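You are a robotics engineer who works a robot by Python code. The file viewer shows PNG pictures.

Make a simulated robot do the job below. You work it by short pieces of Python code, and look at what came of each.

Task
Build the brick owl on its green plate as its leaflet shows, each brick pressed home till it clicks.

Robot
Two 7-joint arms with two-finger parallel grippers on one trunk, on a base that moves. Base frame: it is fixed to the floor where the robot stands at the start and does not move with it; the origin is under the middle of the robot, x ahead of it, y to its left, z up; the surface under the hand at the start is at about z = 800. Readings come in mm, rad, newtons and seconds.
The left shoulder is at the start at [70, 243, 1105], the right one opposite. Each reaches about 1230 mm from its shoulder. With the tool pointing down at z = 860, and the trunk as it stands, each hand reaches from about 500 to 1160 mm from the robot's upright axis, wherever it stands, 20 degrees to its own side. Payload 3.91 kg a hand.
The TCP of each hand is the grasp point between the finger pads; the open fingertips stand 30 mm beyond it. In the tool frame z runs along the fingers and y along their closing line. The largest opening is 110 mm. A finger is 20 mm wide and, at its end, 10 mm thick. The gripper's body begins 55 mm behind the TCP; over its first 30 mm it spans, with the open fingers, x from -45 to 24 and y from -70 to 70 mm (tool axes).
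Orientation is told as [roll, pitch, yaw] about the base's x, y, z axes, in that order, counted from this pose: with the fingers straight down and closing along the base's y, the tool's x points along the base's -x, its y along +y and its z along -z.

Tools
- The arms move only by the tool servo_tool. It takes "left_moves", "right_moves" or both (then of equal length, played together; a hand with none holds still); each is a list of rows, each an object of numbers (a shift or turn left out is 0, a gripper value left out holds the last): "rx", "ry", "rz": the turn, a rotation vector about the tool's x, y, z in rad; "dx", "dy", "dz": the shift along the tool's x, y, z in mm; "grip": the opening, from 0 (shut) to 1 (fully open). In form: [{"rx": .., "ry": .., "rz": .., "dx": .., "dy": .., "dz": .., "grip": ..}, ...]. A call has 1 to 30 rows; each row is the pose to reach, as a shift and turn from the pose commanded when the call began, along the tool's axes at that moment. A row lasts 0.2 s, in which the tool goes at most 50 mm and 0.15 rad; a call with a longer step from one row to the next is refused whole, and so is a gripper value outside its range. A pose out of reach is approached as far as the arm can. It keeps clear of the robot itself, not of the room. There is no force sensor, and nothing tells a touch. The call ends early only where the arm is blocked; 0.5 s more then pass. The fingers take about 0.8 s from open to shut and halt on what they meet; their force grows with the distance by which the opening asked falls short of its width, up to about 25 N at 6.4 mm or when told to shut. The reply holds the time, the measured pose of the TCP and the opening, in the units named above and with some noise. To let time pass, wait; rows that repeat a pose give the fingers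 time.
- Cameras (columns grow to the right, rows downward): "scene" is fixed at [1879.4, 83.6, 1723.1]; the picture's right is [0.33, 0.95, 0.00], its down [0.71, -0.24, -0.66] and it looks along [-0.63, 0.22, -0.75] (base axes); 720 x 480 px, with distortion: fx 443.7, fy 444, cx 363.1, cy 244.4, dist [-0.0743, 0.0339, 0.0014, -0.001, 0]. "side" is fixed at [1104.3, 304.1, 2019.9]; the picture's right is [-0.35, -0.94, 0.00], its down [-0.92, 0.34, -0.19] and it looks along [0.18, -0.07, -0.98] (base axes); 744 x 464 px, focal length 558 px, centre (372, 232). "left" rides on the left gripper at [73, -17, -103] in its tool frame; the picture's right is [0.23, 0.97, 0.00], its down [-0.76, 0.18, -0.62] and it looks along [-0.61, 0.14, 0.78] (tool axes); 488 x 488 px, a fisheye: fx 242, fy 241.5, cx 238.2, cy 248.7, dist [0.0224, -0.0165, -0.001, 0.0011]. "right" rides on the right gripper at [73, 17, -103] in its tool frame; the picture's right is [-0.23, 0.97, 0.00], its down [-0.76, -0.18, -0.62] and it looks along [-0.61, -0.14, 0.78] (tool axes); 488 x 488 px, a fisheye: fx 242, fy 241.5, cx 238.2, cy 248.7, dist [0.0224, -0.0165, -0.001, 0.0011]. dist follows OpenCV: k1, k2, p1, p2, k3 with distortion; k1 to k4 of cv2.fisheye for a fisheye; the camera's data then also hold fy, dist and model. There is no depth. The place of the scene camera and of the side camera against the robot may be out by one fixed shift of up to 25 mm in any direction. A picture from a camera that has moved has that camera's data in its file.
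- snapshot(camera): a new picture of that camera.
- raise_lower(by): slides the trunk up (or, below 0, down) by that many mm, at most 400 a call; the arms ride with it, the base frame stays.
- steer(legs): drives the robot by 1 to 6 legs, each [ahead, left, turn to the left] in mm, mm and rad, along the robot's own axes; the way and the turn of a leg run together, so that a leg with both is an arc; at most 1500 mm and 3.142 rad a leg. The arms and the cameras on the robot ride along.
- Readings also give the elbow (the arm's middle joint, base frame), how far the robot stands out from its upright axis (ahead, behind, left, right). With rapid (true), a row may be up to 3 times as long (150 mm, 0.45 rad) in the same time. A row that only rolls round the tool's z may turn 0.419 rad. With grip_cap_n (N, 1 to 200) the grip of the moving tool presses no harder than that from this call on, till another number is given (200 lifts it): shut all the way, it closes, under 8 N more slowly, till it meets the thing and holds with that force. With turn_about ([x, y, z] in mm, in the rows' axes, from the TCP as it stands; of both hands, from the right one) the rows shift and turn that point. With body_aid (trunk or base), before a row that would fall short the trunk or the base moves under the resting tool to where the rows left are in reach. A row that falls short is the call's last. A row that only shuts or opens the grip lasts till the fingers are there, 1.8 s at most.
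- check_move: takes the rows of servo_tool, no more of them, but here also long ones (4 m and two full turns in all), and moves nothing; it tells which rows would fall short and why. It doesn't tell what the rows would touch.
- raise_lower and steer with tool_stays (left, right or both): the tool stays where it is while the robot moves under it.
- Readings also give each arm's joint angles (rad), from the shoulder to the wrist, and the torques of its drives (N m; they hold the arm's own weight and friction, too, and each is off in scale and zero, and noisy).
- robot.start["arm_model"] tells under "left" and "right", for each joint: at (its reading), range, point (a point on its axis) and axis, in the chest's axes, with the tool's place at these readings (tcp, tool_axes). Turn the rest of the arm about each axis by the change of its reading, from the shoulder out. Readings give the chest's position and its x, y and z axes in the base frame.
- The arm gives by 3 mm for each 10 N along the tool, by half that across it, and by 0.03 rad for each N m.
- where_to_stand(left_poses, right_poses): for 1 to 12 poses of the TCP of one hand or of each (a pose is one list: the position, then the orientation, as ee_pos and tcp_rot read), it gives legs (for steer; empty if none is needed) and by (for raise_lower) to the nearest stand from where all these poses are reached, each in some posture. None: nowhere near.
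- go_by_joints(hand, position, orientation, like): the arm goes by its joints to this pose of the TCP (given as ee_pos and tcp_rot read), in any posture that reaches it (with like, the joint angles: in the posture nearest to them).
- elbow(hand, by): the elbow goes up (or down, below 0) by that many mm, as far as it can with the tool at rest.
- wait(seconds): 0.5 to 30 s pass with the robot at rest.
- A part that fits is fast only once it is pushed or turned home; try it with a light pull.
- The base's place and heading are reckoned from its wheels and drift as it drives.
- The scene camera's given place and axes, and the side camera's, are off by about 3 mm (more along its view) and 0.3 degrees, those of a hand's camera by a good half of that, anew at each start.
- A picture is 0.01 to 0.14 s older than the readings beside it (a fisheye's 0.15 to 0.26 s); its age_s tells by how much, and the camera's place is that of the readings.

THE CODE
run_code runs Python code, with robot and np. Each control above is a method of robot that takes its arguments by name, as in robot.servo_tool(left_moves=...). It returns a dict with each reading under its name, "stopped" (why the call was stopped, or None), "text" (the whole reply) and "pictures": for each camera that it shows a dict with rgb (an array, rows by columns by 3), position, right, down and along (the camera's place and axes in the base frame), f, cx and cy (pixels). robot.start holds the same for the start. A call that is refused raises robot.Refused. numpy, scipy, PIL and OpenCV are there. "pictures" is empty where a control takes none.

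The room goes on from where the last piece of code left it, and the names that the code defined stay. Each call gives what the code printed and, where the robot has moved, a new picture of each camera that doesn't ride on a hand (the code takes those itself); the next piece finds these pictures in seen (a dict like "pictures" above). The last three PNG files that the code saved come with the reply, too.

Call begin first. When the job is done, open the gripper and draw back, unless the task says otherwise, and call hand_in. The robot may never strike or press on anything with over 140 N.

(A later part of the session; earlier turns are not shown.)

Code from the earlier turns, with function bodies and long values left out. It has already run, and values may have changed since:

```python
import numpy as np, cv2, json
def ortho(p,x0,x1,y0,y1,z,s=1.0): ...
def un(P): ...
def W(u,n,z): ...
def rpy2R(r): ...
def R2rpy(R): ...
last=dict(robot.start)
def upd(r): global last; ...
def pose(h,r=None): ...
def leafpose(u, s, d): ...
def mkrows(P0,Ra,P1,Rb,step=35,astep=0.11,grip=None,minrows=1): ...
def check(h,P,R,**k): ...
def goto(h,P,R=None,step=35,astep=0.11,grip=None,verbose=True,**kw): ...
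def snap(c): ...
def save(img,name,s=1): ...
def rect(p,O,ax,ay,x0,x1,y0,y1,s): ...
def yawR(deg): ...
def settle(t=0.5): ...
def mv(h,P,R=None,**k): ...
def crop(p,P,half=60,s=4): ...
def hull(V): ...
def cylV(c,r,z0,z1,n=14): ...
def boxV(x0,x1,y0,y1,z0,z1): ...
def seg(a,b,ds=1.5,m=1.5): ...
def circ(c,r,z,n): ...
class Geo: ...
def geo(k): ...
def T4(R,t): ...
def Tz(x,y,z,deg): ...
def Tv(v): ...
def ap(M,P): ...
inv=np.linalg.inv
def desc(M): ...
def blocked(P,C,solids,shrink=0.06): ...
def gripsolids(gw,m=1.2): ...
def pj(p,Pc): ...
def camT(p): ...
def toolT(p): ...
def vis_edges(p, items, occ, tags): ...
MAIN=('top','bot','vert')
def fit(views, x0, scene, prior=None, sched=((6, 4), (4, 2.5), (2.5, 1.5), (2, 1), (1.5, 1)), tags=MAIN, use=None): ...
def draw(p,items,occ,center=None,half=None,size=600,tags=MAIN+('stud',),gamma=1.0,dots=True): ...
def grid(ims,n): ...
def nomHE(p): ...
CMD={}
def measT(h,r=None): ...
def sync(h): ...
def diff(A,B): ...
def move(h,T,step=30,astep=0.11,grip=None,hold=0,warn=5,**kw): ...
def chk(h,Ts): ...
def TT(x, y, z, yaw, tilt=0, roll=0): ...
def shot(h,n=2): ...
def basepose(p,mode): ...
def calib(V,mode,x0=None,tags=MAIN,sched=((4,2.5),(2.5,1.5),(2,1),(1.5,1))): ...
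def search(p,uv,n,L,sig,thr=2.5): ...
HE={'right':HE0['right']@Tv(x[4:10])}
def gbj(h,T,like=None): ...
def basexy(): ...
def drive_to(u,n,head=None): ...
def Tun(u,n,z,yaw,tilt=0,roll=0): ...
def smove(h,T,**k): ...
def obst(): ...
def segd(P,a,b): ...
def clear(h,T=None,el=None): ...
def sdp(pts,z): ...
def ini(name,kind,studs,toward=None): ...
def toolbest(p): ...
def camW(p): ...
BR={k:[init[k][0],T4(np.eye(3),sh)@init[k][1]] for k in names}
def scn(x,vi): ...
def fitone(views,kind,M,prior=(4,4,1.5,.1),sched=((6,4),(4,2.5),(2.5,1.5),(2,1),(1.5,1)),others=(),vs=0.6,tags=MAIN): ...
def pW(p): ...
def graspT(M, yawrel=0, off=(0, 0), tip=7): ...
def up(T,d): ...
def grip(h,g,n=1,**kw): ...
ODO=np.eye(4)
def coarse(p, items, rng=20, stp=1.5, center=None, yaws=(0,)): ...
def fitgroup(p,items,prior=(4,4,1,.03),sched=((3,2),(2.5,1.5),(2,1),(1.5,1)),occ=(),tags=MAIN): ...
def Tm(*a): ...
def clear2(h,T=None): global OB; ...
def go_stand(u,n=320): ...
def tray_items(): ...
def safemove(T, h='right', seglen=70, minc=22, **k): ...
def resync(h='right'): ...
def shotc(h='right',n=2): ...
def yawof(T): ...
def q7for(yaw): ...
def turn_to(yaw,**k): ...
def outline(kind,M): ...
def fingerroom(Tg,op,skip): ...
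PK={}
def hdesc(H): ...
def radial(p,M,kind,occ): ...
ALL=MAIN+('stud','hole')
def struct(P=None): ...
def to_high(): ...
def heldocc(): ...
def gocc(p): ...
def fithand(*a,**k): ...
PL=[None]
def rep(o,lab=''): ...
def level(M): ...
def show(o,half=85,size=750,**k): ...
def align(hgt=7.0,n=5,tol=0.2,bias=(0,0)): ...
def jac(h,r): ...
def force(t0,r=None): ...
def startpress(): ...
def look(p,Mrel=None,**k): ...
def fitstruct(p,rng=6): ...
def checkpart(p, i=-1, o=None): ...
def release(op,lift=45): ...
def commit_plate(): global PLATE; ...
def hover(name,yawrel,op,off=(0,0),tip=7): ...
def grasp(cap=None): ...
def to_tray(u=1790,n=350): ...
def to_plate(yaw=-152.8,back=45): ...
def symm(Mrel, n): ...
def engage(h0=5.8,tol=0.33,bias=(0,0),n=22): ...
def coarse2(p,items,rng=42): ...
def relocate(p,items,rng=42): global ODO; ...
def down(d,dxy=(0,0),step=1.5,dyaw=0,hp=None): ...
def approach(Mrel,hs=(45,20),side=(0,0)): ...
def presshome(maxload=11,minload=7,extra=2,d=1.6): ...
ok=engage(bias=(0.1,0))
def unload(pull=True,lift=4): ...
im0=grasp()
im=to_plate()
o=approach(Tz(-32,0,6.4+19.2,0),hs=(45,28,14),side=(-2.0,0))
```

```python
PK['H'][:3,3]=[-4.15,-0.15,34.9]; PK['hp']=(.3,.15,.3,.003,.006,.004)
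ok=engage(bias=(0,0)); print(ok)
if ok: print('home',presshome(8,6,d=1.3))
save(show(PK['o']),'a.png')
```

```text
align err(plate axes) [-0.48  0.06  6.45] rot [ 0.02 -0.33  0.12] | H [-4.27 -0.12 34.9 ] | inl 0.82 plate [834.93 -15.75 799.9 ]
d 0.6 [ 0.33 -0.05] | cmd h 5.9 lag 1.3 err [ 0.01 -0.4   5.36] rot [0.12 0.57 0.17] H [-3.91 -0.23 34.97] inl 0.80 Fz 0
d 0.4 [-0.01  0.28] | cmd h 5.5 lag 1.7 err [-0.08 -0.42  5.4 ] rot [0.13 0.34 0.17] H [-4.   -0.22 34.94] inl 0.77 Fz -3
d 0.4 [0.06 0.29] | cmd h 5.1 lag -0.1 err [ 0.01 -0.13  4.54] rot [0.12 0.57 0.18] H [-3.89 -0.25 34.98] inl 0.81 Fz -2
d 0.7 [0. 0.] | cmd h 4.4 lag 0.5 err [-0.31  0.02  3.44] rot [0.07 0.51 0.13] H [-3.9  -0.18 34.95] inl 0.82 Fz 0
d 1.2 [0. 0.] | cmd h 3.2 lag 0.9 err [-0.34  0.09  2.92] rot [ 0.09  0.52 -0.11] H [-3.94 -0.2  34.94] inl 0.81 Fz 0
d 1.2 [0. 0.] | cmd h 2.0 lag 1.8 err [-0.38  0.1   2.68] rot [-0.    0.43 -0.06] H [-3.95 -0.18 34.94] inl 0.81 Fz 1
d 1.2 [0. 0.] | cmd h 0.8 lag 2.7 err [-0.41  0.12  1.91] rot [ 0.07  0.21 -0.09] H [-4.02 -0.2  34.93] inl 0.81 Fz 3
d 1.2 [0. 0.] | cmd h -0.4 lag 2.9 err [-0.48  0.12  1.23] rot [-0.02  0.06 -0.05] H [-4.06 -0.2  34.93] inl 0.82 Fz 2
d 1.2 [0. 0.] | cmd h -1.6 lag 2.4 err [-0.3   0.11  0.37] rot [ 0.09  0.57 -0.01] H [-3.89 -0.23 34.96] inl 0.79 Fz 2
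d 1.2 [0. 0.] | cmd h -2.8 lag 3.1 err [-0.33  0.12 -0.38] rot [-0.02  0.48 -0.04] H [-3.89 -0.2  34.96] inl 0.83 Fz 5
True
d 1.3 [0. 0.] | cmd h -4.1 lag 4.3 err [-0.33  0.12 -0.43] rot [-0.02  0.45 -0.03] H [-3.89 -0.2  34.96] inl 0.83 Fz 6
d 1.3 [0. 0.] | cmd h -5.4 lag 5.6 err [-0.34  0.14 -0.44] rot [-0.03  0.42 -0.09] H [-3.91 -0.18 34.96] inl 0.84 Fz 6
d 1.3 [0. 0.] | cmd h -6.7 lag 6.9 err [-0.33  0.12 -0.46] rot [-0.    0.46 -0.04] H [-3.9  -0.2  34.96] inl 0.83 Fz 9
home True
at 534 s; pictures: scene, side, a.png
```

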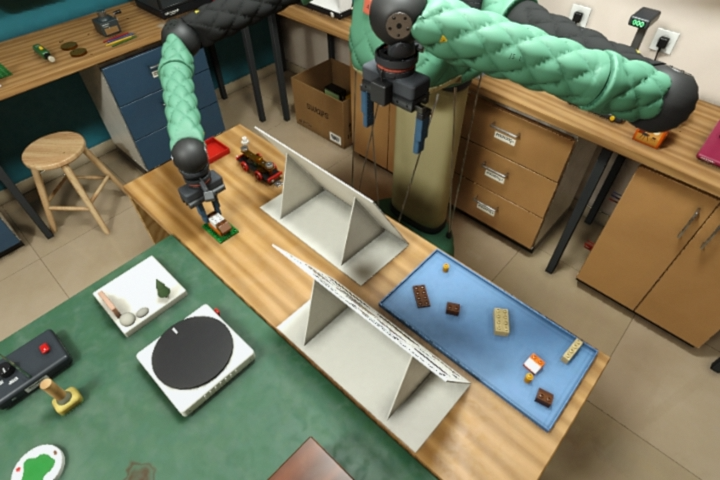

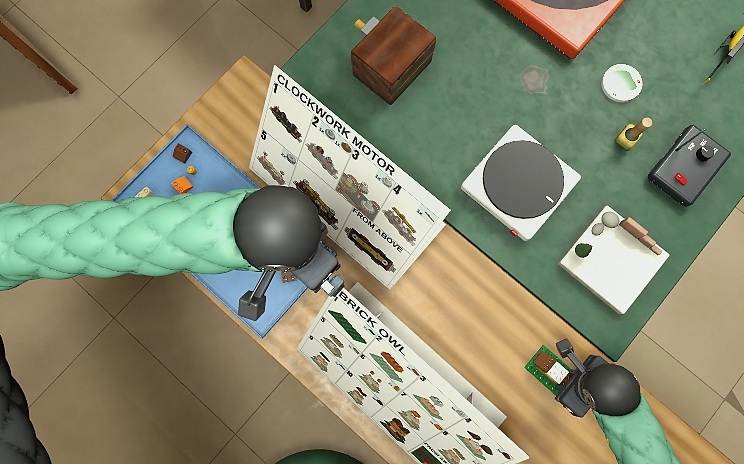

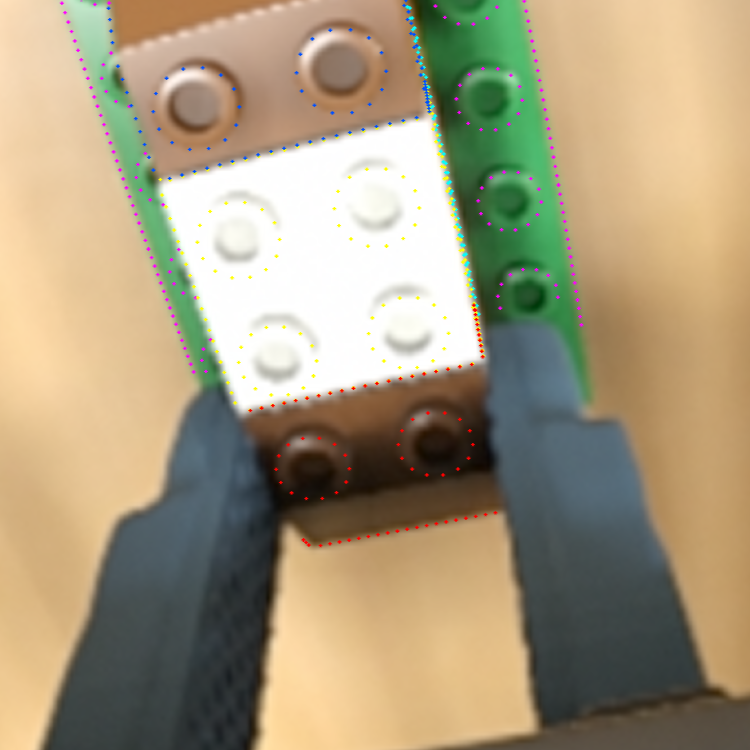

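```python
unload()
save(release(44),'a.png'); commit_plate()
im=to_tray()
save(np.hstack([im,hover('tan24',180,46,tip=5)]),'b.png') if abs(q7for(yawof(graspT(ODO@BR['tan24'][1],180)))[1])<2.7 else save(np.hstack([im,hover('tan24',0,46,tip=5)]),'b.png')
```

```text
d -6.6 [0. 0.] | cmd h -0.1 lag 0.4 err [-0.34  0.12 -0.45] rot [ 0.    0.49 -0.03] H [-3.89 -0.2  34.97] inl 0.82 Fz 2
d -4.0 [0. 0.] | cmd h 3.9 lag -0.5 err [-0.33  0.11 -0.32] rot [0.03 0.57 0.01] H [-3.89 -0.21 34.96] inl 0.81 Fz -3
pull: plate z 801.1 -> 803.7, gap -0.45 -> -0.32
d 4.3 [0. 0.] | cmd h -0.4 lag 0.3 err [-0.34  0.12 -0.49] rot [-0.02  0.54  0.  ] H [-3.89 -0.2  34.97] inl 0.82 Fz 2
plate [833.92 -11.90 800.84] rpy[0.00 0.00 21.45] inl 0.84
part slope off [ 0.05  0.03 -0.21] inl 0.84
base [1785.27  309.46] -67.49
{'fore': 167, 'wrist': 163, 'body': 143, 'cam': 257, 'fing': 140}
relocate: shift [-7.16 10.04 -0.  ] dz -1.7 yaw 0.21 inl 0.91
q7 (np.float64(61.94350459755498), np.float64(-2.624118105451579)) room {'rim': np.float64(52.8)}
{'fore': 157, 'wrist': 164, 'body': 142, 'cam': 271, 'fing': 140}
hover fit [1421.19 528.70 804.88] rpy[0.00 0.00 147.13] moved [-1.1  -0.69  0.58] inl 0.93
room {'rim': np.float64(53.0)}
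at 571 s; pictures: scene, side, a.png, b.png
```

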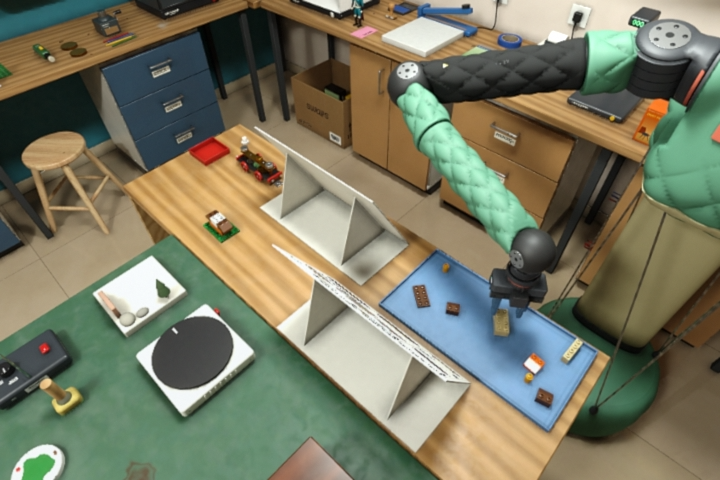

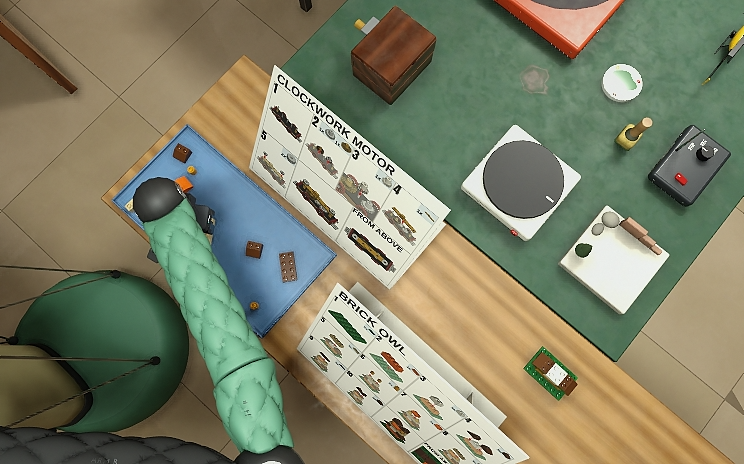

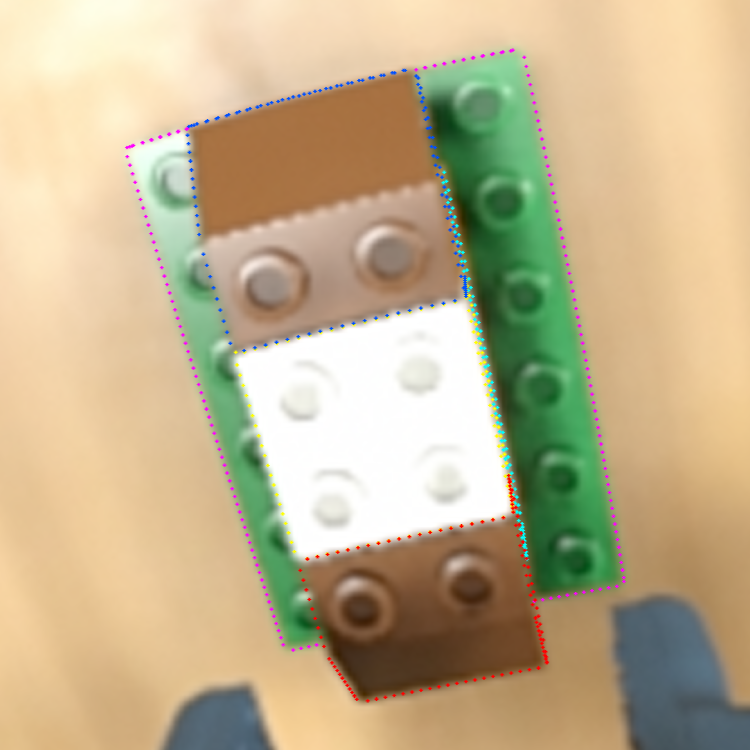

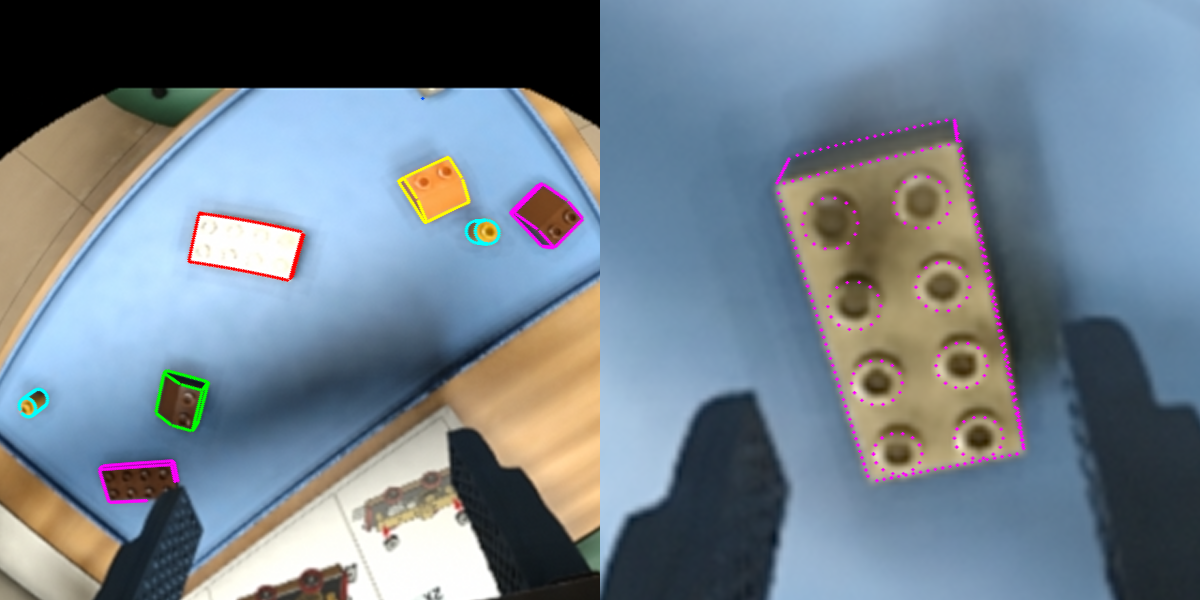

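```python
im0=grasp(); save(im0,'a.png')
im=to_plate()
o=approach(symm(Tz(0,0,6.4+2*19.2,0),2),hs=(45,25,14)); save(np.hstack([im,show(o)]),'b.png')
```

```text
pre fit moved [ 0.05 -0.26 -0.04] inl 0.94
at grasp [ 0.66  0.56 -1.5 ]
open   pos [ 0.54 -0.56 34.13] rot(deg, tool axes) [ 0.   -0.11 -0.17] inl 0.85
width 31.0
lifted pos [-0.01 -0.23 34.19] rot(deg, tool axes) [-0.01 -0.44 -0.13] inl 0.88 width 31.0
base [847.55 380.28] -66.35
{'fore': 146, 'wrist': 126, 'body': 87, 'cam': 154, 'fing': 155} q [1.442, 0.635, -1.585, 1.745, -1.696, 1.497, -0.44] elbow [[ 271.25  -96.41 1216.1 ]]
relocate: shift [-16.28  -3.83   0.  ] dz 0.5 yaw -1.15 inl 0.97
h45 err(plate axes) [-0.55 -0.88 43.74] rot [-0.08  0.12  0.14] | H [ 0.17 -0.11 34.12] | inl 0.83 plate [812.61  -7.24 800.99]
h25 err(plate axes) [ 0.96  0.46 24.67] rot [-0.08  0.14  0.05] | H [ 0.08 -0.15 34.24] | inl 0.81 plate [811.77  -7.98 800.85]
h14 err(plate axes) [-0.21 -0.3  13.79] rot [-0.13  0.13 -0.03] | H [ 0.14 -0.09 34.14] | inl 0.82 plate [812.08  -7.71 800.34]
at 606 s; pictures: scene, side, a.png, b.png
```

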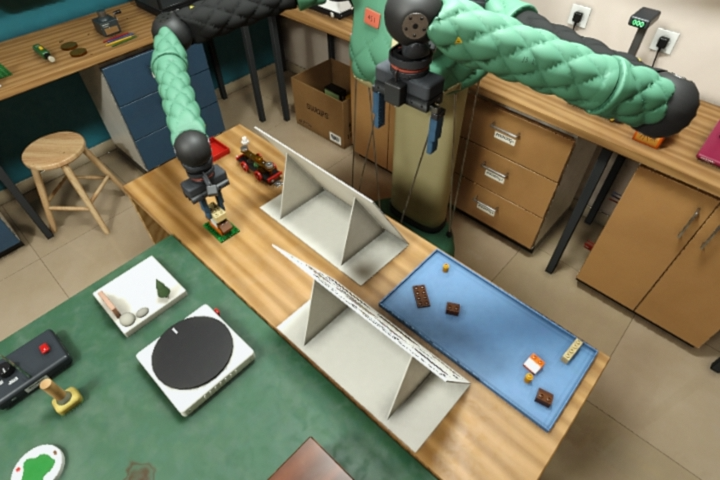

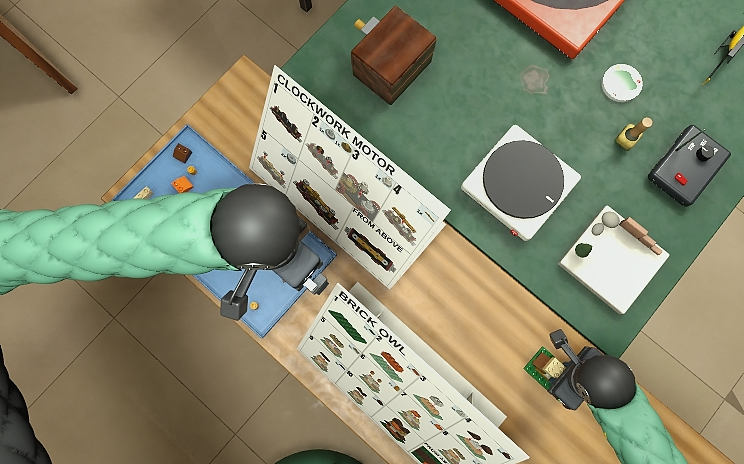

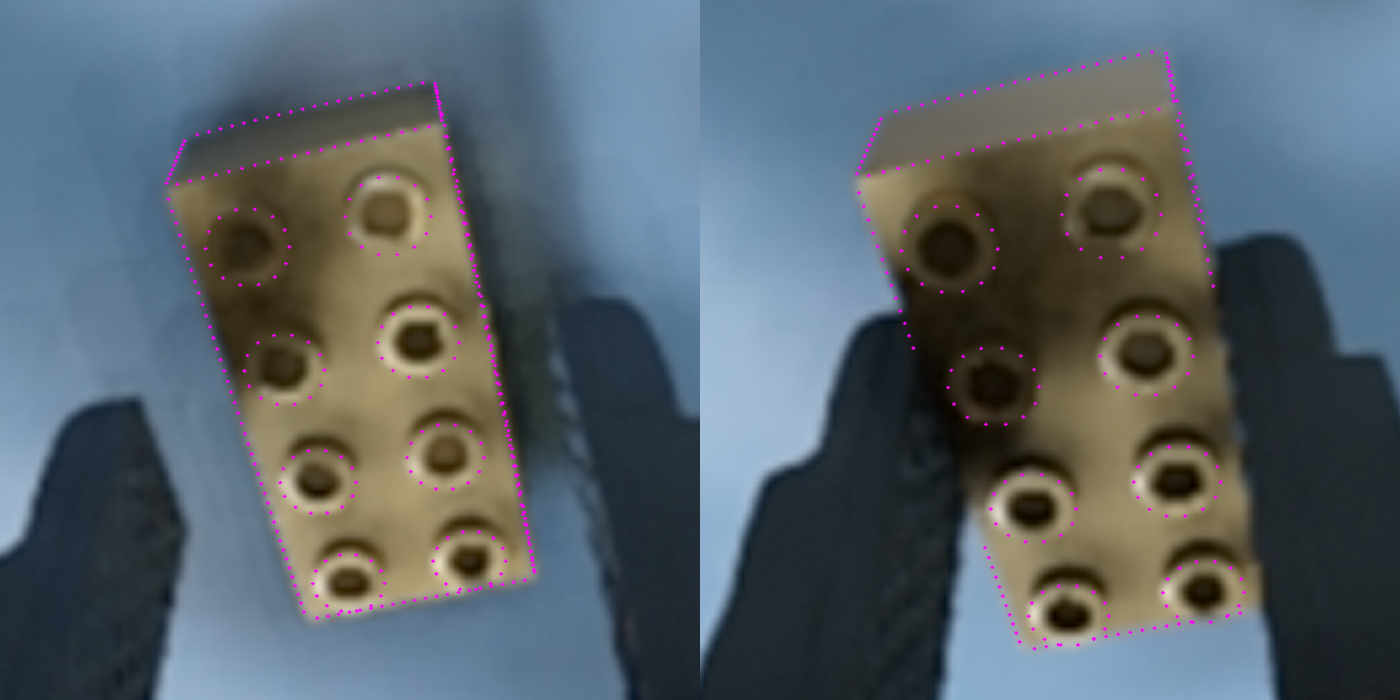

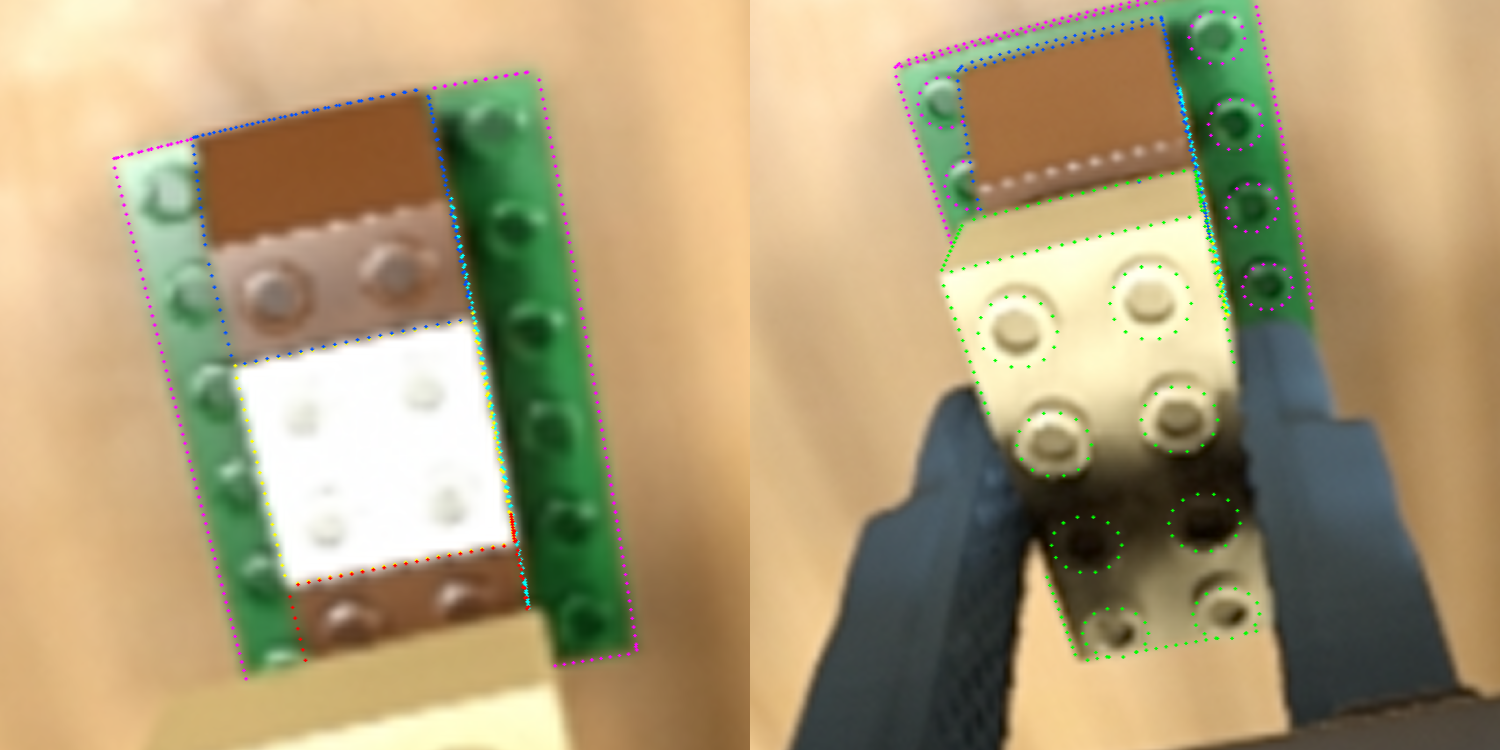

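```python
ok=engage(bias=(-0.15,0)); print(ok)
if ok: print('home',presshome(12.5,9.5,d=1.6))
save(show(PK['o']),'a.png')
```

```text
align err(plate axes) [ 0.62 -0.31  5.92] rot [-0.06  0.19 -0.01] | H [ 0.03 -0.1  34.22] | inl 0.79 plate [811.5   -8.02 800.5 ]
d 0.6 [-0.46  0.19] | cmd h 5.3 lag 0.5 err [0.13 0.2  5.29] rot [-0.17  0.28  0.05] H [-0.02 -0.09 34.22] inl 0.76 Fz 0
d 0.0 [-0.2  -0.14] | cmd h 5.3 lag 0.0 err [ 0.62 -0.06  5.03] rot [-0.21  0.19 -0.05] H [ 0.11 -0.05 34.11] inl 0.79 Fz 2
d 0.0 [-0.5   0.04] | cmd h 5.3 lag -0.9 err [-0.59 -0.34  4.52] rot [-0.06  0.26  0.02] H [ 0.07 -0.09 34.16] inl 0.82 Fz 1
d 0.0 [0.31 0.24] | cmd h 5.3 lag -0.9 err [-0.6  -0.36  4.58] rot [-0.05  0.25  0.06] H [ 0.07 -0.1  34.18] inl 0.82 Fz 0
d 0.0 [0.31 0.25] | cmd h 5.3 lag 1.3 err [0.45 0.16 5.26] rot [-0.19  0.27 -0.11] H [ 0.06 -0.07 34.17] inl 0.78 Fz 1
d 0.0 [-0.42 -0.11] | cmd h 5.3 lag -0.8 err [-0.13  0.91  4.22] rot [-0.13  0.46 -0.14] H [-0.06 -0.17 34.3 ] inl 0.84 Fz -1
d 0.0 [-0.01 -0.5 ] | cmd h 5.3 lag -0.7 err [-0.15  0.88  4.31] rot [-0.13  0.46 -0.09] H [-0.07 -0.17 34.29] inl 0.84 Fz 0
d 0.0 [ 0.  -0.5] | cmd h 5.3 lag -0.8 err [-0.97 -0.49  3.87] rot [-0.1   0.16  0.51] H [ 0.07 -0.1  34.17] inl 0.82 Fz 1
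d 0.0 [0.43 0.26] | cmd h 5.3 lag -0.8 err [-0.94 -0.51  3.95] rot [-0.1   0.23  0.49] H [ 0.08 -0.1  34.13] inl 0.81 Fz -1
d 0.0 [0.42 0.27] | cmd h 5.3 lag -1.6 err [-0.3  -0.25  3.78] rot [-0.07  0.42 -0.08] H [ 0.08 -0.07 34.12] inl 0.81 Fz -0
d 0.7 [0. 0.] | cmd h 4.6 lag -0.9 err [-0.27 -0.22  3.79] rot [-0.08  0.37 -0.12] H [ 0.06 -0.08 34.17] inl 0.82 Fz -0
d 0.7 [0. 0.] | cmd h 3.9 lag -0.3 err [-0.37 -0.    3.67] rot [-0.19  0.42  0.2 ] H [ 0.05 -0.06 34.17] inl 0.79 Fz -0
d 0.7 [0. 0.] | cmd h 3.2 lag 0.1 err [-0.35 -0.03  3.41] rot [-0.18  0.44  0.2 ] H [ 0.03 -0.06 34.19] inl 0.81 Fz 4
d 1.2 [0. 0.] | cmd h 2.0 lag 1.2 err [-0.38 -0.08  3.37] rot [-0.24  0.37  0.24] H [ 0.04 -0.06 34.16] inl 0.80 Fz 5
d 1.2 [0. 0.] | cmd h 0.8 lag 3.4 err [-0.35 -0.11  3.29] rot [-0.06  0.48  0.17] H [ 0.02 -0.06 34.14] inl 0.80 Fz 8
True
d 1.6 [0. 0.] | cmd h -0.8 lag 4.9 err [-0.4  -0.13  3.05] rot [-0.04  0.45  0.23] H [ 0.06 -0.06 34.12] inl 0.80 Fz 8
d 1.6 [0. 0.] | cmd h -2.4 lag 6.4 err [-0.43 -0.12  2.99] rot [-0.14  0.38  0.22] H [ 0.05 -0.07 34.15] inl 0.78 Fz 8
d 1.6 [0. 0.] | cmd h -4.0 lag 7.8 err [-0.43 -0.11  2.78] rot [-0.07  0.34  0.24] H [ 0.03 -0.06 34.12] inl 0.79 Fz 14
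d 1.6 [0. 0.] | cmd h -5.6 lag 9.3 err [-0.4  -0.11  2.74] rot [-0.15  0.33  0.21] H [ 0.04 -0.07 34.12] inl 0.80 Fz 14
d 1.6 [0. 0.] | cmd h -7.2 lag 8.2 err [-0.05 -0.14  0.87] rot [-0.14 -0.08  0.19] H [ 0.38 -0.01 33.89] inl 0.79 Fz 14
d 1.6 [0. 0.] | cmd h -8.8 lag 8.9 err [-0.02 -0.16  0.16] rot [-0.17 -0.04  0.15] H [ 0.45 -0.   33.8 ] inl 0.80 Fz 15
d 1.6 [0. 0.] | cmd h -10.4 lag 10.5 err [-0.01 -0.14  0.13] rot [-0.16  0.05  0.15] H [ 0.41 -0.02 33.87] inl 0.80 Fz 19
d 1.6 [0. 0.] | cmd h -12.0 lag 12.1 err [ 0.06 -0.14  0.19] rot [-0.17 -0.01  0.15] H [ 0.47 -0.02 33.83] inl 0.81 Fz 22
home True
at 630 s; pictures: scene, side, a.png
```

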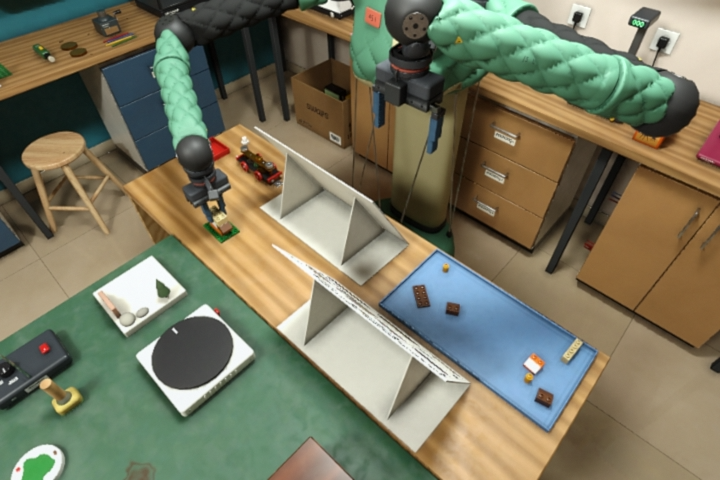

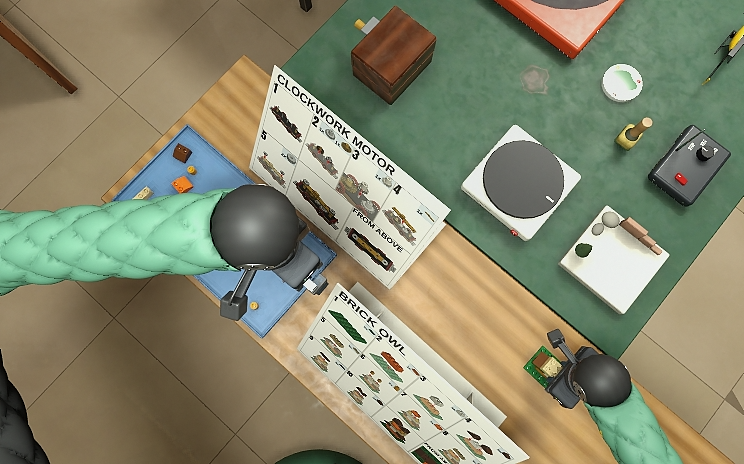

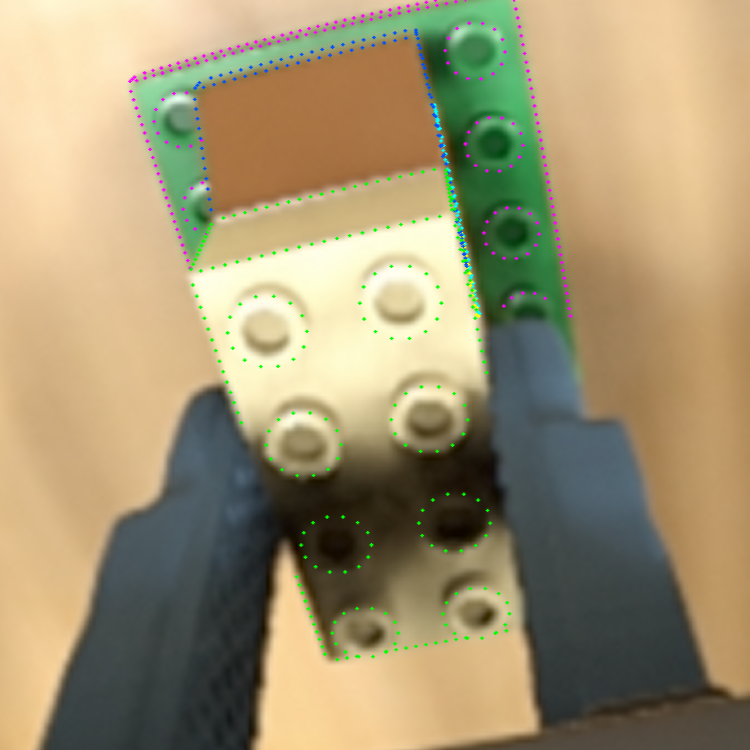

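```python
unload()
save(release(46),'a.png'); commit_plate()
im=to_tray()
for yr in range(-180,-10,15): print(yr,fingerroom(graspT(ODO@BR['round2'][1],yr),26,'round2'))
save(im,'b.png')
```

```text
d -11.8 [0. 0.] | cmd h -0.2 lag 0.3 err [ 0.09 -0.12  0.28] rot [-0.2   0.    0.11] H [ 0.48  0.01 33.77] inl 0.81 Fz 2
d -4.0 [0. 0.] | cmd h 3.8 lag 0.9 err [ 0.12 -0.15  0.68] rot [-0.15  0.08  0.11] H [ 0.43  0.01 33.79] inl 0.81 Fz 0
pull: plate z 800.8 -> 804.8, gap 0.28 -> 0.68
d 4.3 [0. 0.] | cmd h -0.5 lag 0.4 err [-0.28 -0.13 -0.67] rot [-0.19  0.29  0.29] H [ 0.26 -0.03 33.93] inl 0.82 Fz 0
plate [811.08 -6.97 800.85] rpy[0.00 0.00 19.61] inl 0.83
part b24 off [ 0.06 -0.12  0.71] inl 0.83
base [1795.01  297.66] -67.15
{'fore': 165, 'wrist': 162, 'body': 142, 'cam': 255, 'fing': 139}
relocate: shift [ 3.52  2.96 -0.  ] dz -2.1 yaw 0.08 inl 0.90
-180 {'beak': np.float64(0.0), 'rim': np.float64(37.6)}
-165 {'beak': np.float64(0.0), 'rim': np.float64(37.9)}
-150 {'beak': np.float64(0.0), 'rim': np.float64(39.0)}
-135 {'slopeA': np.float64(14.3), 'beak': np.float64(0.0), 'rim': np.float64(37.6)}
-120 {'slopeA': np.float64(8.6), 'beak': np.float64(0.0), 'rim': np.float64(37.9)}
-105 {'slopeA': np.float64(4.2), 'beak': np.float64(0.0), 'rim': np.float64(40.0)}
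-90 {'slopeA': np.float64(1.3), 'beak': np.float64(3.8), 'rim': np.float64(43.7)}
-75 {'slopeA': np.float64(2.6), 'beak': np.float64(9.7), 'rim': np.float64(48.7)}
-60 {'slopeA': np.float64(2.8), 'beak': np.float64(11.8), 'rim': np.float64(52.3)}
-45 {'slopeA': np.float64(1.2), 'beak': np.float64(7.8), 'rim': np.float64(46.6)}
-30 {'slopeA': np.float64(6.2), 'beak': np.float64(3.9), 'rim': np.float64(42.0)}
-15 {'slopeA': np.float64(11.5), 'beak': np.float64(0.0), 'rim': np.float64(39.0)}
at 660 s; pictures: scene, side, a.png, b.png
```

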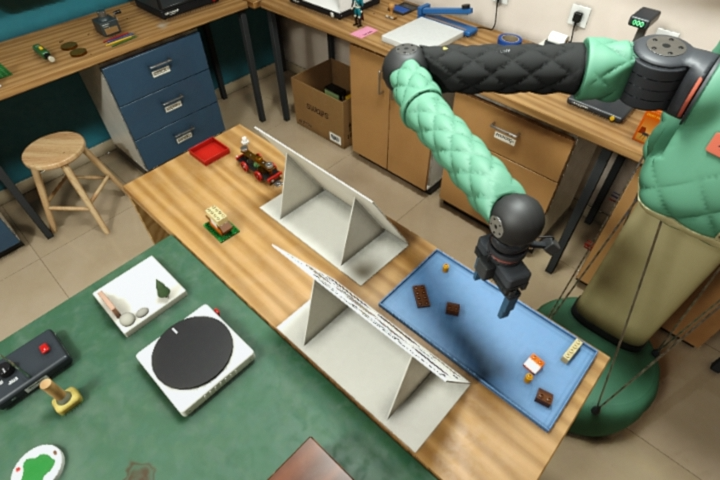

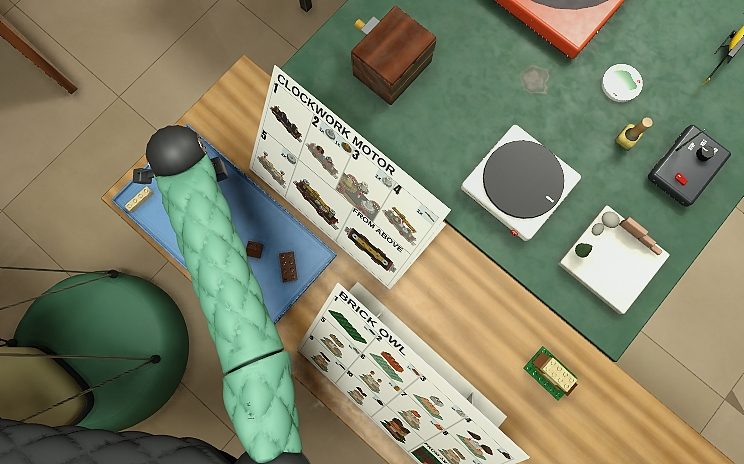

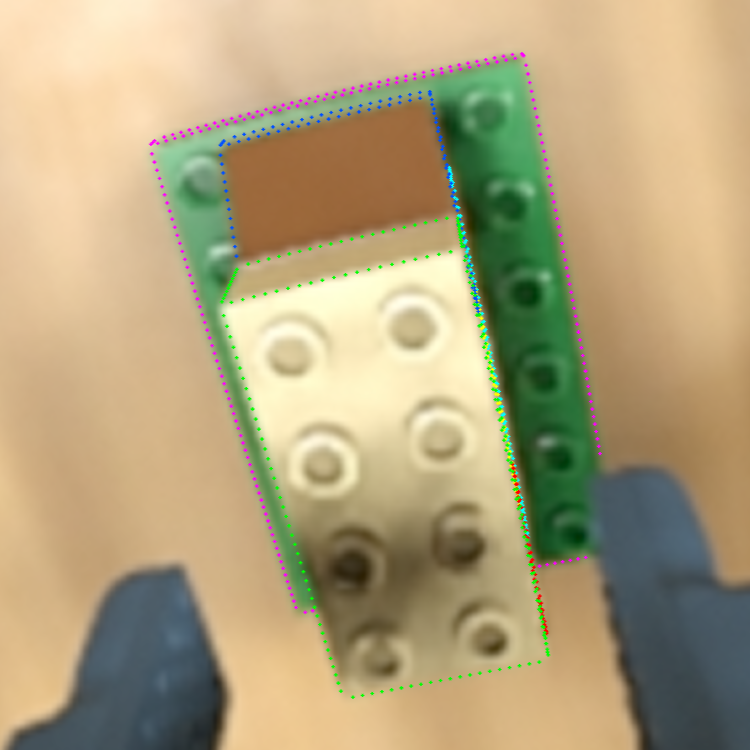

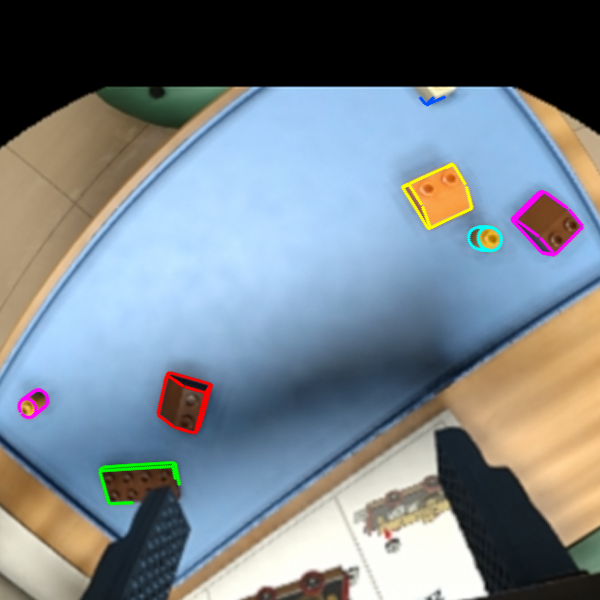

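```python
save(hover('round2',-66,24,tip=7),'a.png')
```

```text
q7 (np.float64(25.601980780048052), np.float64(-1.9808388596441446)) room {'slopeA': np.float64(3.9), 'beak': np.float64(12.5), 'rim': np.float64(52.3)}
{'fore': 108, 'wrist': 115, 'body': 99, 'cam': 219, 'fing': 96}
hover fit [1562.38 484.84 804.08] rpy[0.00 0.00 -4.16] moved [-1.21  0.71 -0.22] inl 0.87
room {'slopeA': np.float64(4.8), 'beak': np.float64(11.5), 'rim': np.float64(53.4)}
at 665 s; pictures: scene, side, a.png
```

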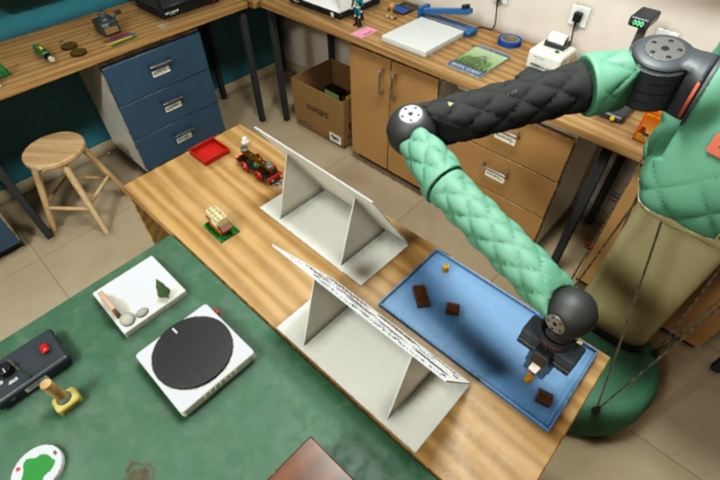

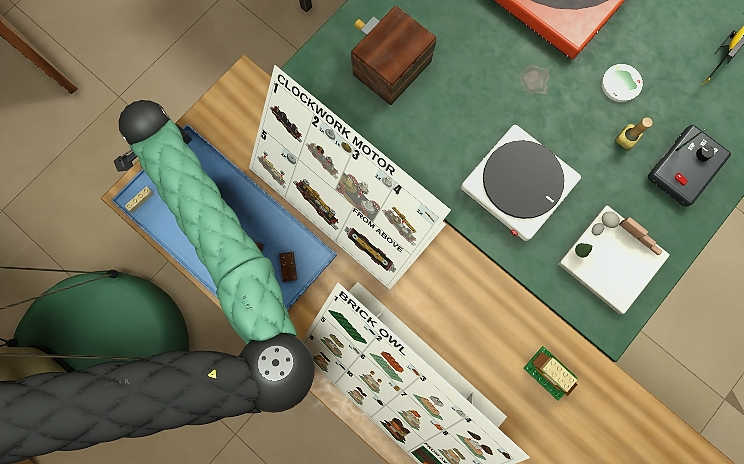

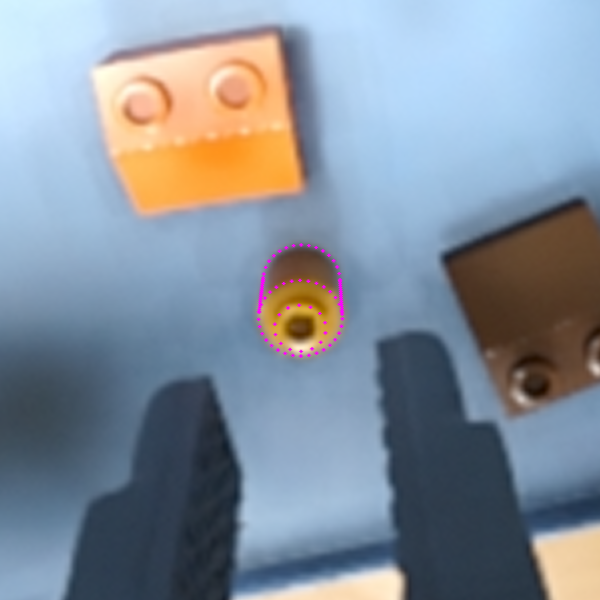

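```python
im0=grasp(); save(im0,'a.png')
im=to_plate(-242.8,back=20)
c=PL[0]; yw=yawof(CMD['right'])
T=TT(c[0,3],c[1,3],915,yw,20)@T4(np.eye(3),[-5,0,0]); print(chk('right',[T])); print(safemove(T),last['right_joint angles'])
p=shotc(n=4); o=fitstruct(p); S=checkpart(p,-1,o)
save(np.hstack([draw(p,*S,size=850,gamma=.75,dots=False),draw(p,*S,size=850,gamma=.75,tags=MAIN)])[::-1,::-1],'b.png')
```

```text
pre fit moved [-0.24 -0.54 -0.33] inl 0.83
at grasp [-1.04  0.6   0.2 ]
open   pos [ 0.48  0.36 37.87] rot(deg, tool axes) [-0.  0.  0.] inl 0.72
width 14.5
lifted pos [ 0.17 -0.41 37.89] rot(deg, tool axes) [-0.03 -0.12 -0.  ] inl 0.96 width 14.5
base [853.9 375. ] -68.93
{'fore': 132, 'wrist': 96, 'body': 92, 'cam': 184, 'fing': 151} q [1.499, 0.56, -1.609, 1.782, -1.649, 1.506, 1.213] elbow [[ 289.95 -104.1  1230.6 ]]
relocate: shift [-14.35 -17.94   0.  ] dz 0.1 yaw -1.10 inl 0.81
every row is in reach
{'fore': 139, 'wrist': 152, 'body': 148, 'cam': 230, 'fing': 199} [1.395, 0.492, -1.616, 1.508, -1.431, 1.618, 1.005]
part b24 off [ 0.   -0.01 -0.3 ] inl 0.86
at 701 s; pictures: scene, side, a.png, b.png
```

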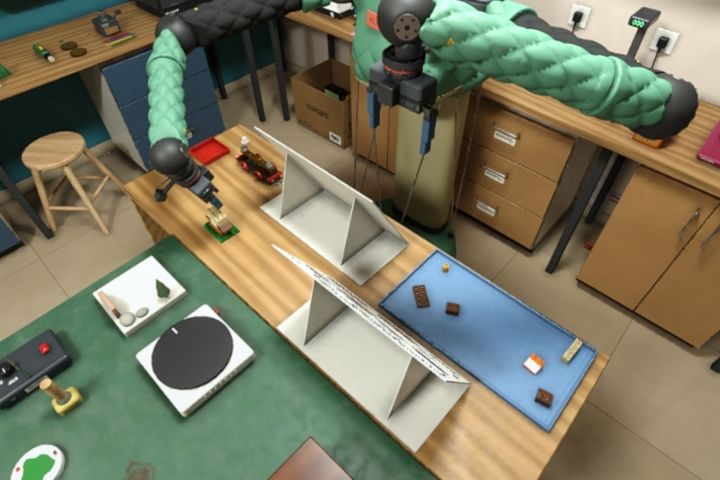

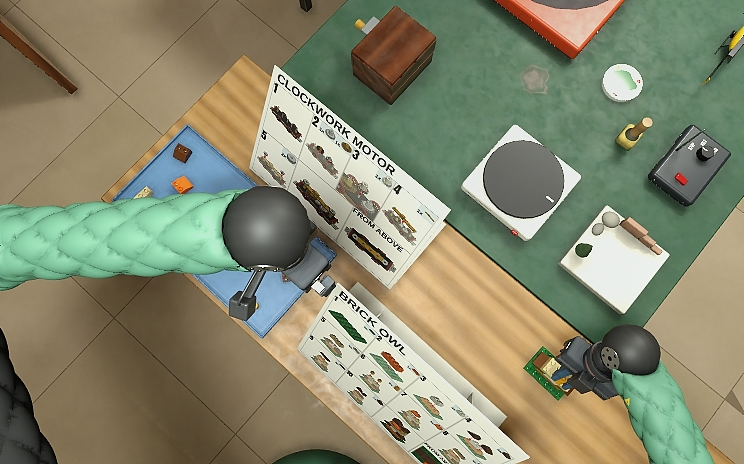

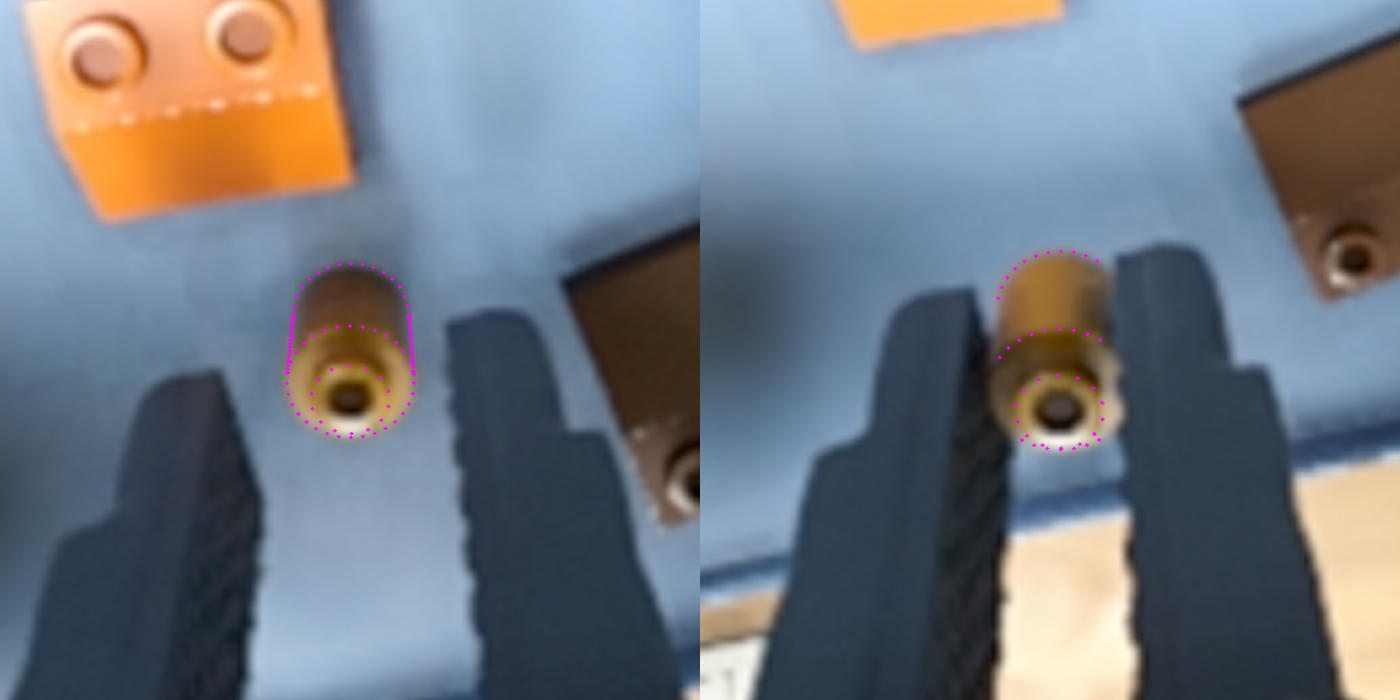

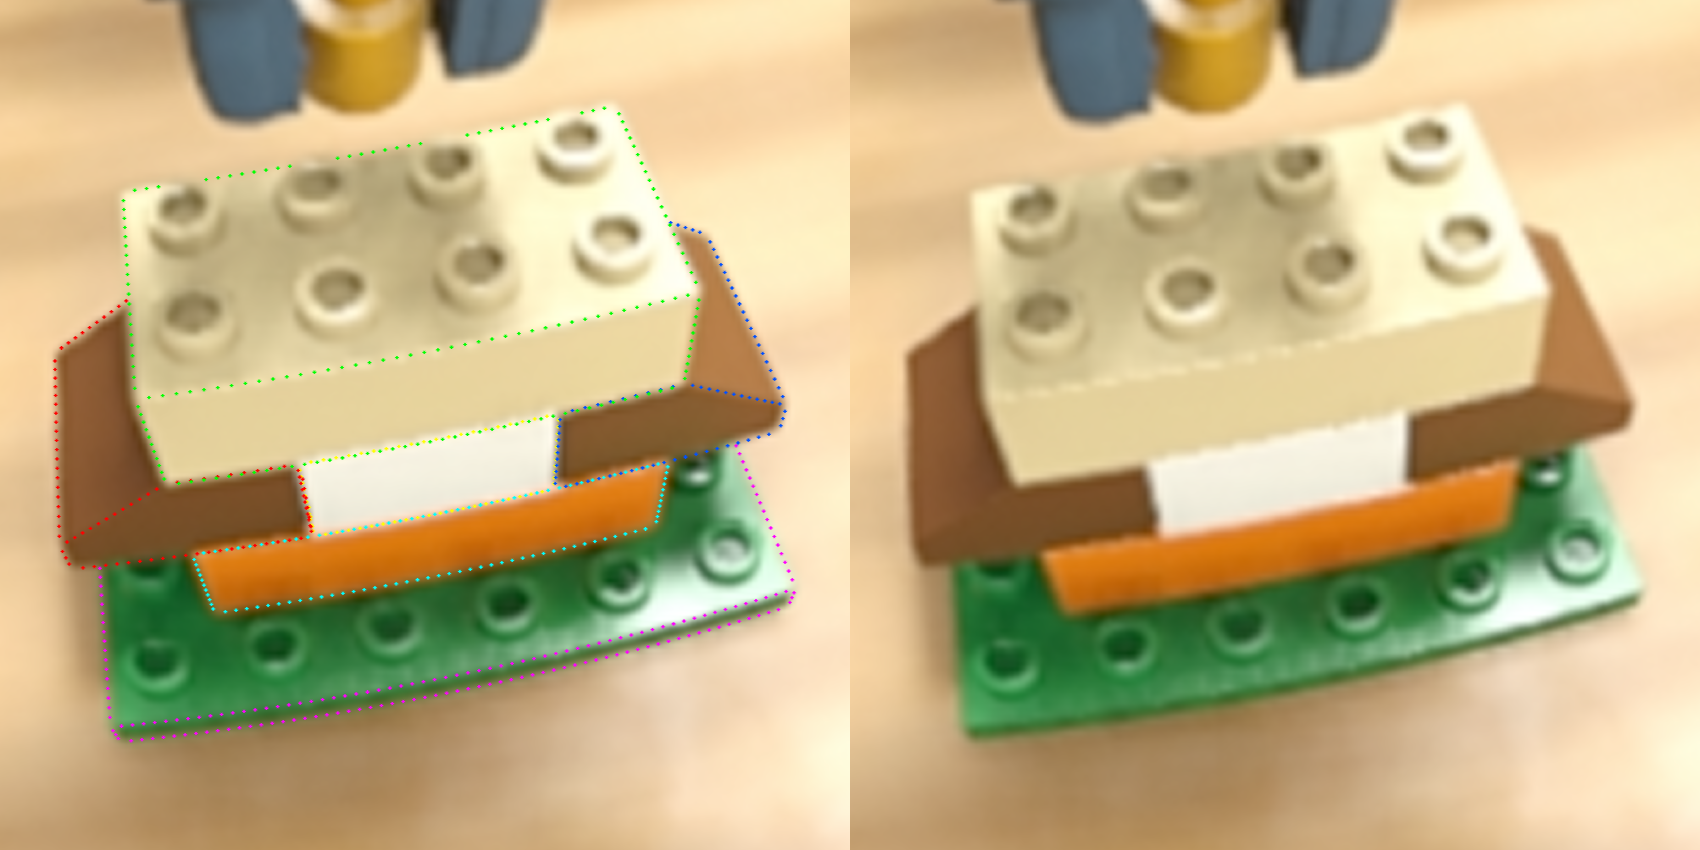

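```python
def setHz(z,pic=None):
    H=PK['H'].copy(); C=HE['right'][:3,3]; c=ap(H,[0,0,geo(PK['kind']).h*0.6]); d=(c-C)/(c-C)[2]; H[:3,3]+=d*(z-H[2,3])
    H,inf,S=fithand([pic or PK['pic']],PK['kind'],H,prior=(1,.5,.05,.002,.003,1e-4 if PK['kind']=='round' else .01),sched=((2,1.2),(1.5,1)),tags=ALL); PK['H']=H; print(hdesc(H),inf['inl'])
setHz(36.2); PK['hp']=(.3,.15,.1,.003,.005,.004)
L3=6.4+3*19.2
def roundM(x,y):
    yw=yawof(TT(0,0,0,yawof(PL[0]@T4(yawR(90),[0,0,0]))))
    Tt=T4(PL[0][:3,:3]@yawR(90),[0,0,0]); R=PL[0][:3,:3].T@(Tt@PK['H'])[:3,:3]
    return Tz(x,y,L3,np.degrees(np.arctan2(R[1,0],R[0,0])))
def approach(Mrel,hs=(45,20),side=(0,0),hp=(.7,.5,.5,.003,.005,.008)):
    PK['Mrel']=Mrel; Hs=[]
    for hgt in hs:
        T=up(PL[0]@T4(np.eye(3),[side[0],side[1],0])@Mrel,hgt)@inv(PK['H']); safemove(T,step=15)
        p=shotc(); o=look(p,Mrel,hprior=hp); rep(o,'h%d'%hgt)
        if o['inf']['inl']<0.6: save(show(o),'a.png'); raise RuntimeError('bad fit')
        PL[0]=level(o['Tb']@o['S']); Hs.append(o['H'])
    PK['H']=Hs[-1]; PK['o']=o
    return o
o=approach(roundM(24,8),hs=(35,14),hp=PK['hp']); print(yawof(CMD['right'])); save(show(o),'a.png')
```

```text
pos [ 1.1  -0.18 36.2 ] rot(deg, tool axes) [-0.03 -0.16 -0.  ] 0.88
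h35 err(plate axes) [ 1.51 -0.   34.52] rot [-0.02 -0.08 -0.03] | H [ 1.04 -0.19 36.2 ] | inl 0.83 plate [800.78 -21.69 800.27]
h14 err(plate axes) [ 0.18 -0.62 13.33] rot [-0.   -0.02  0.05] | H [ 1.05 -0.19 36.2 ] | inl 0.84 plate [800.93 -21.57 800.13]
108.72198492093553
at 704 s; pictures: scene, side, a.png
```

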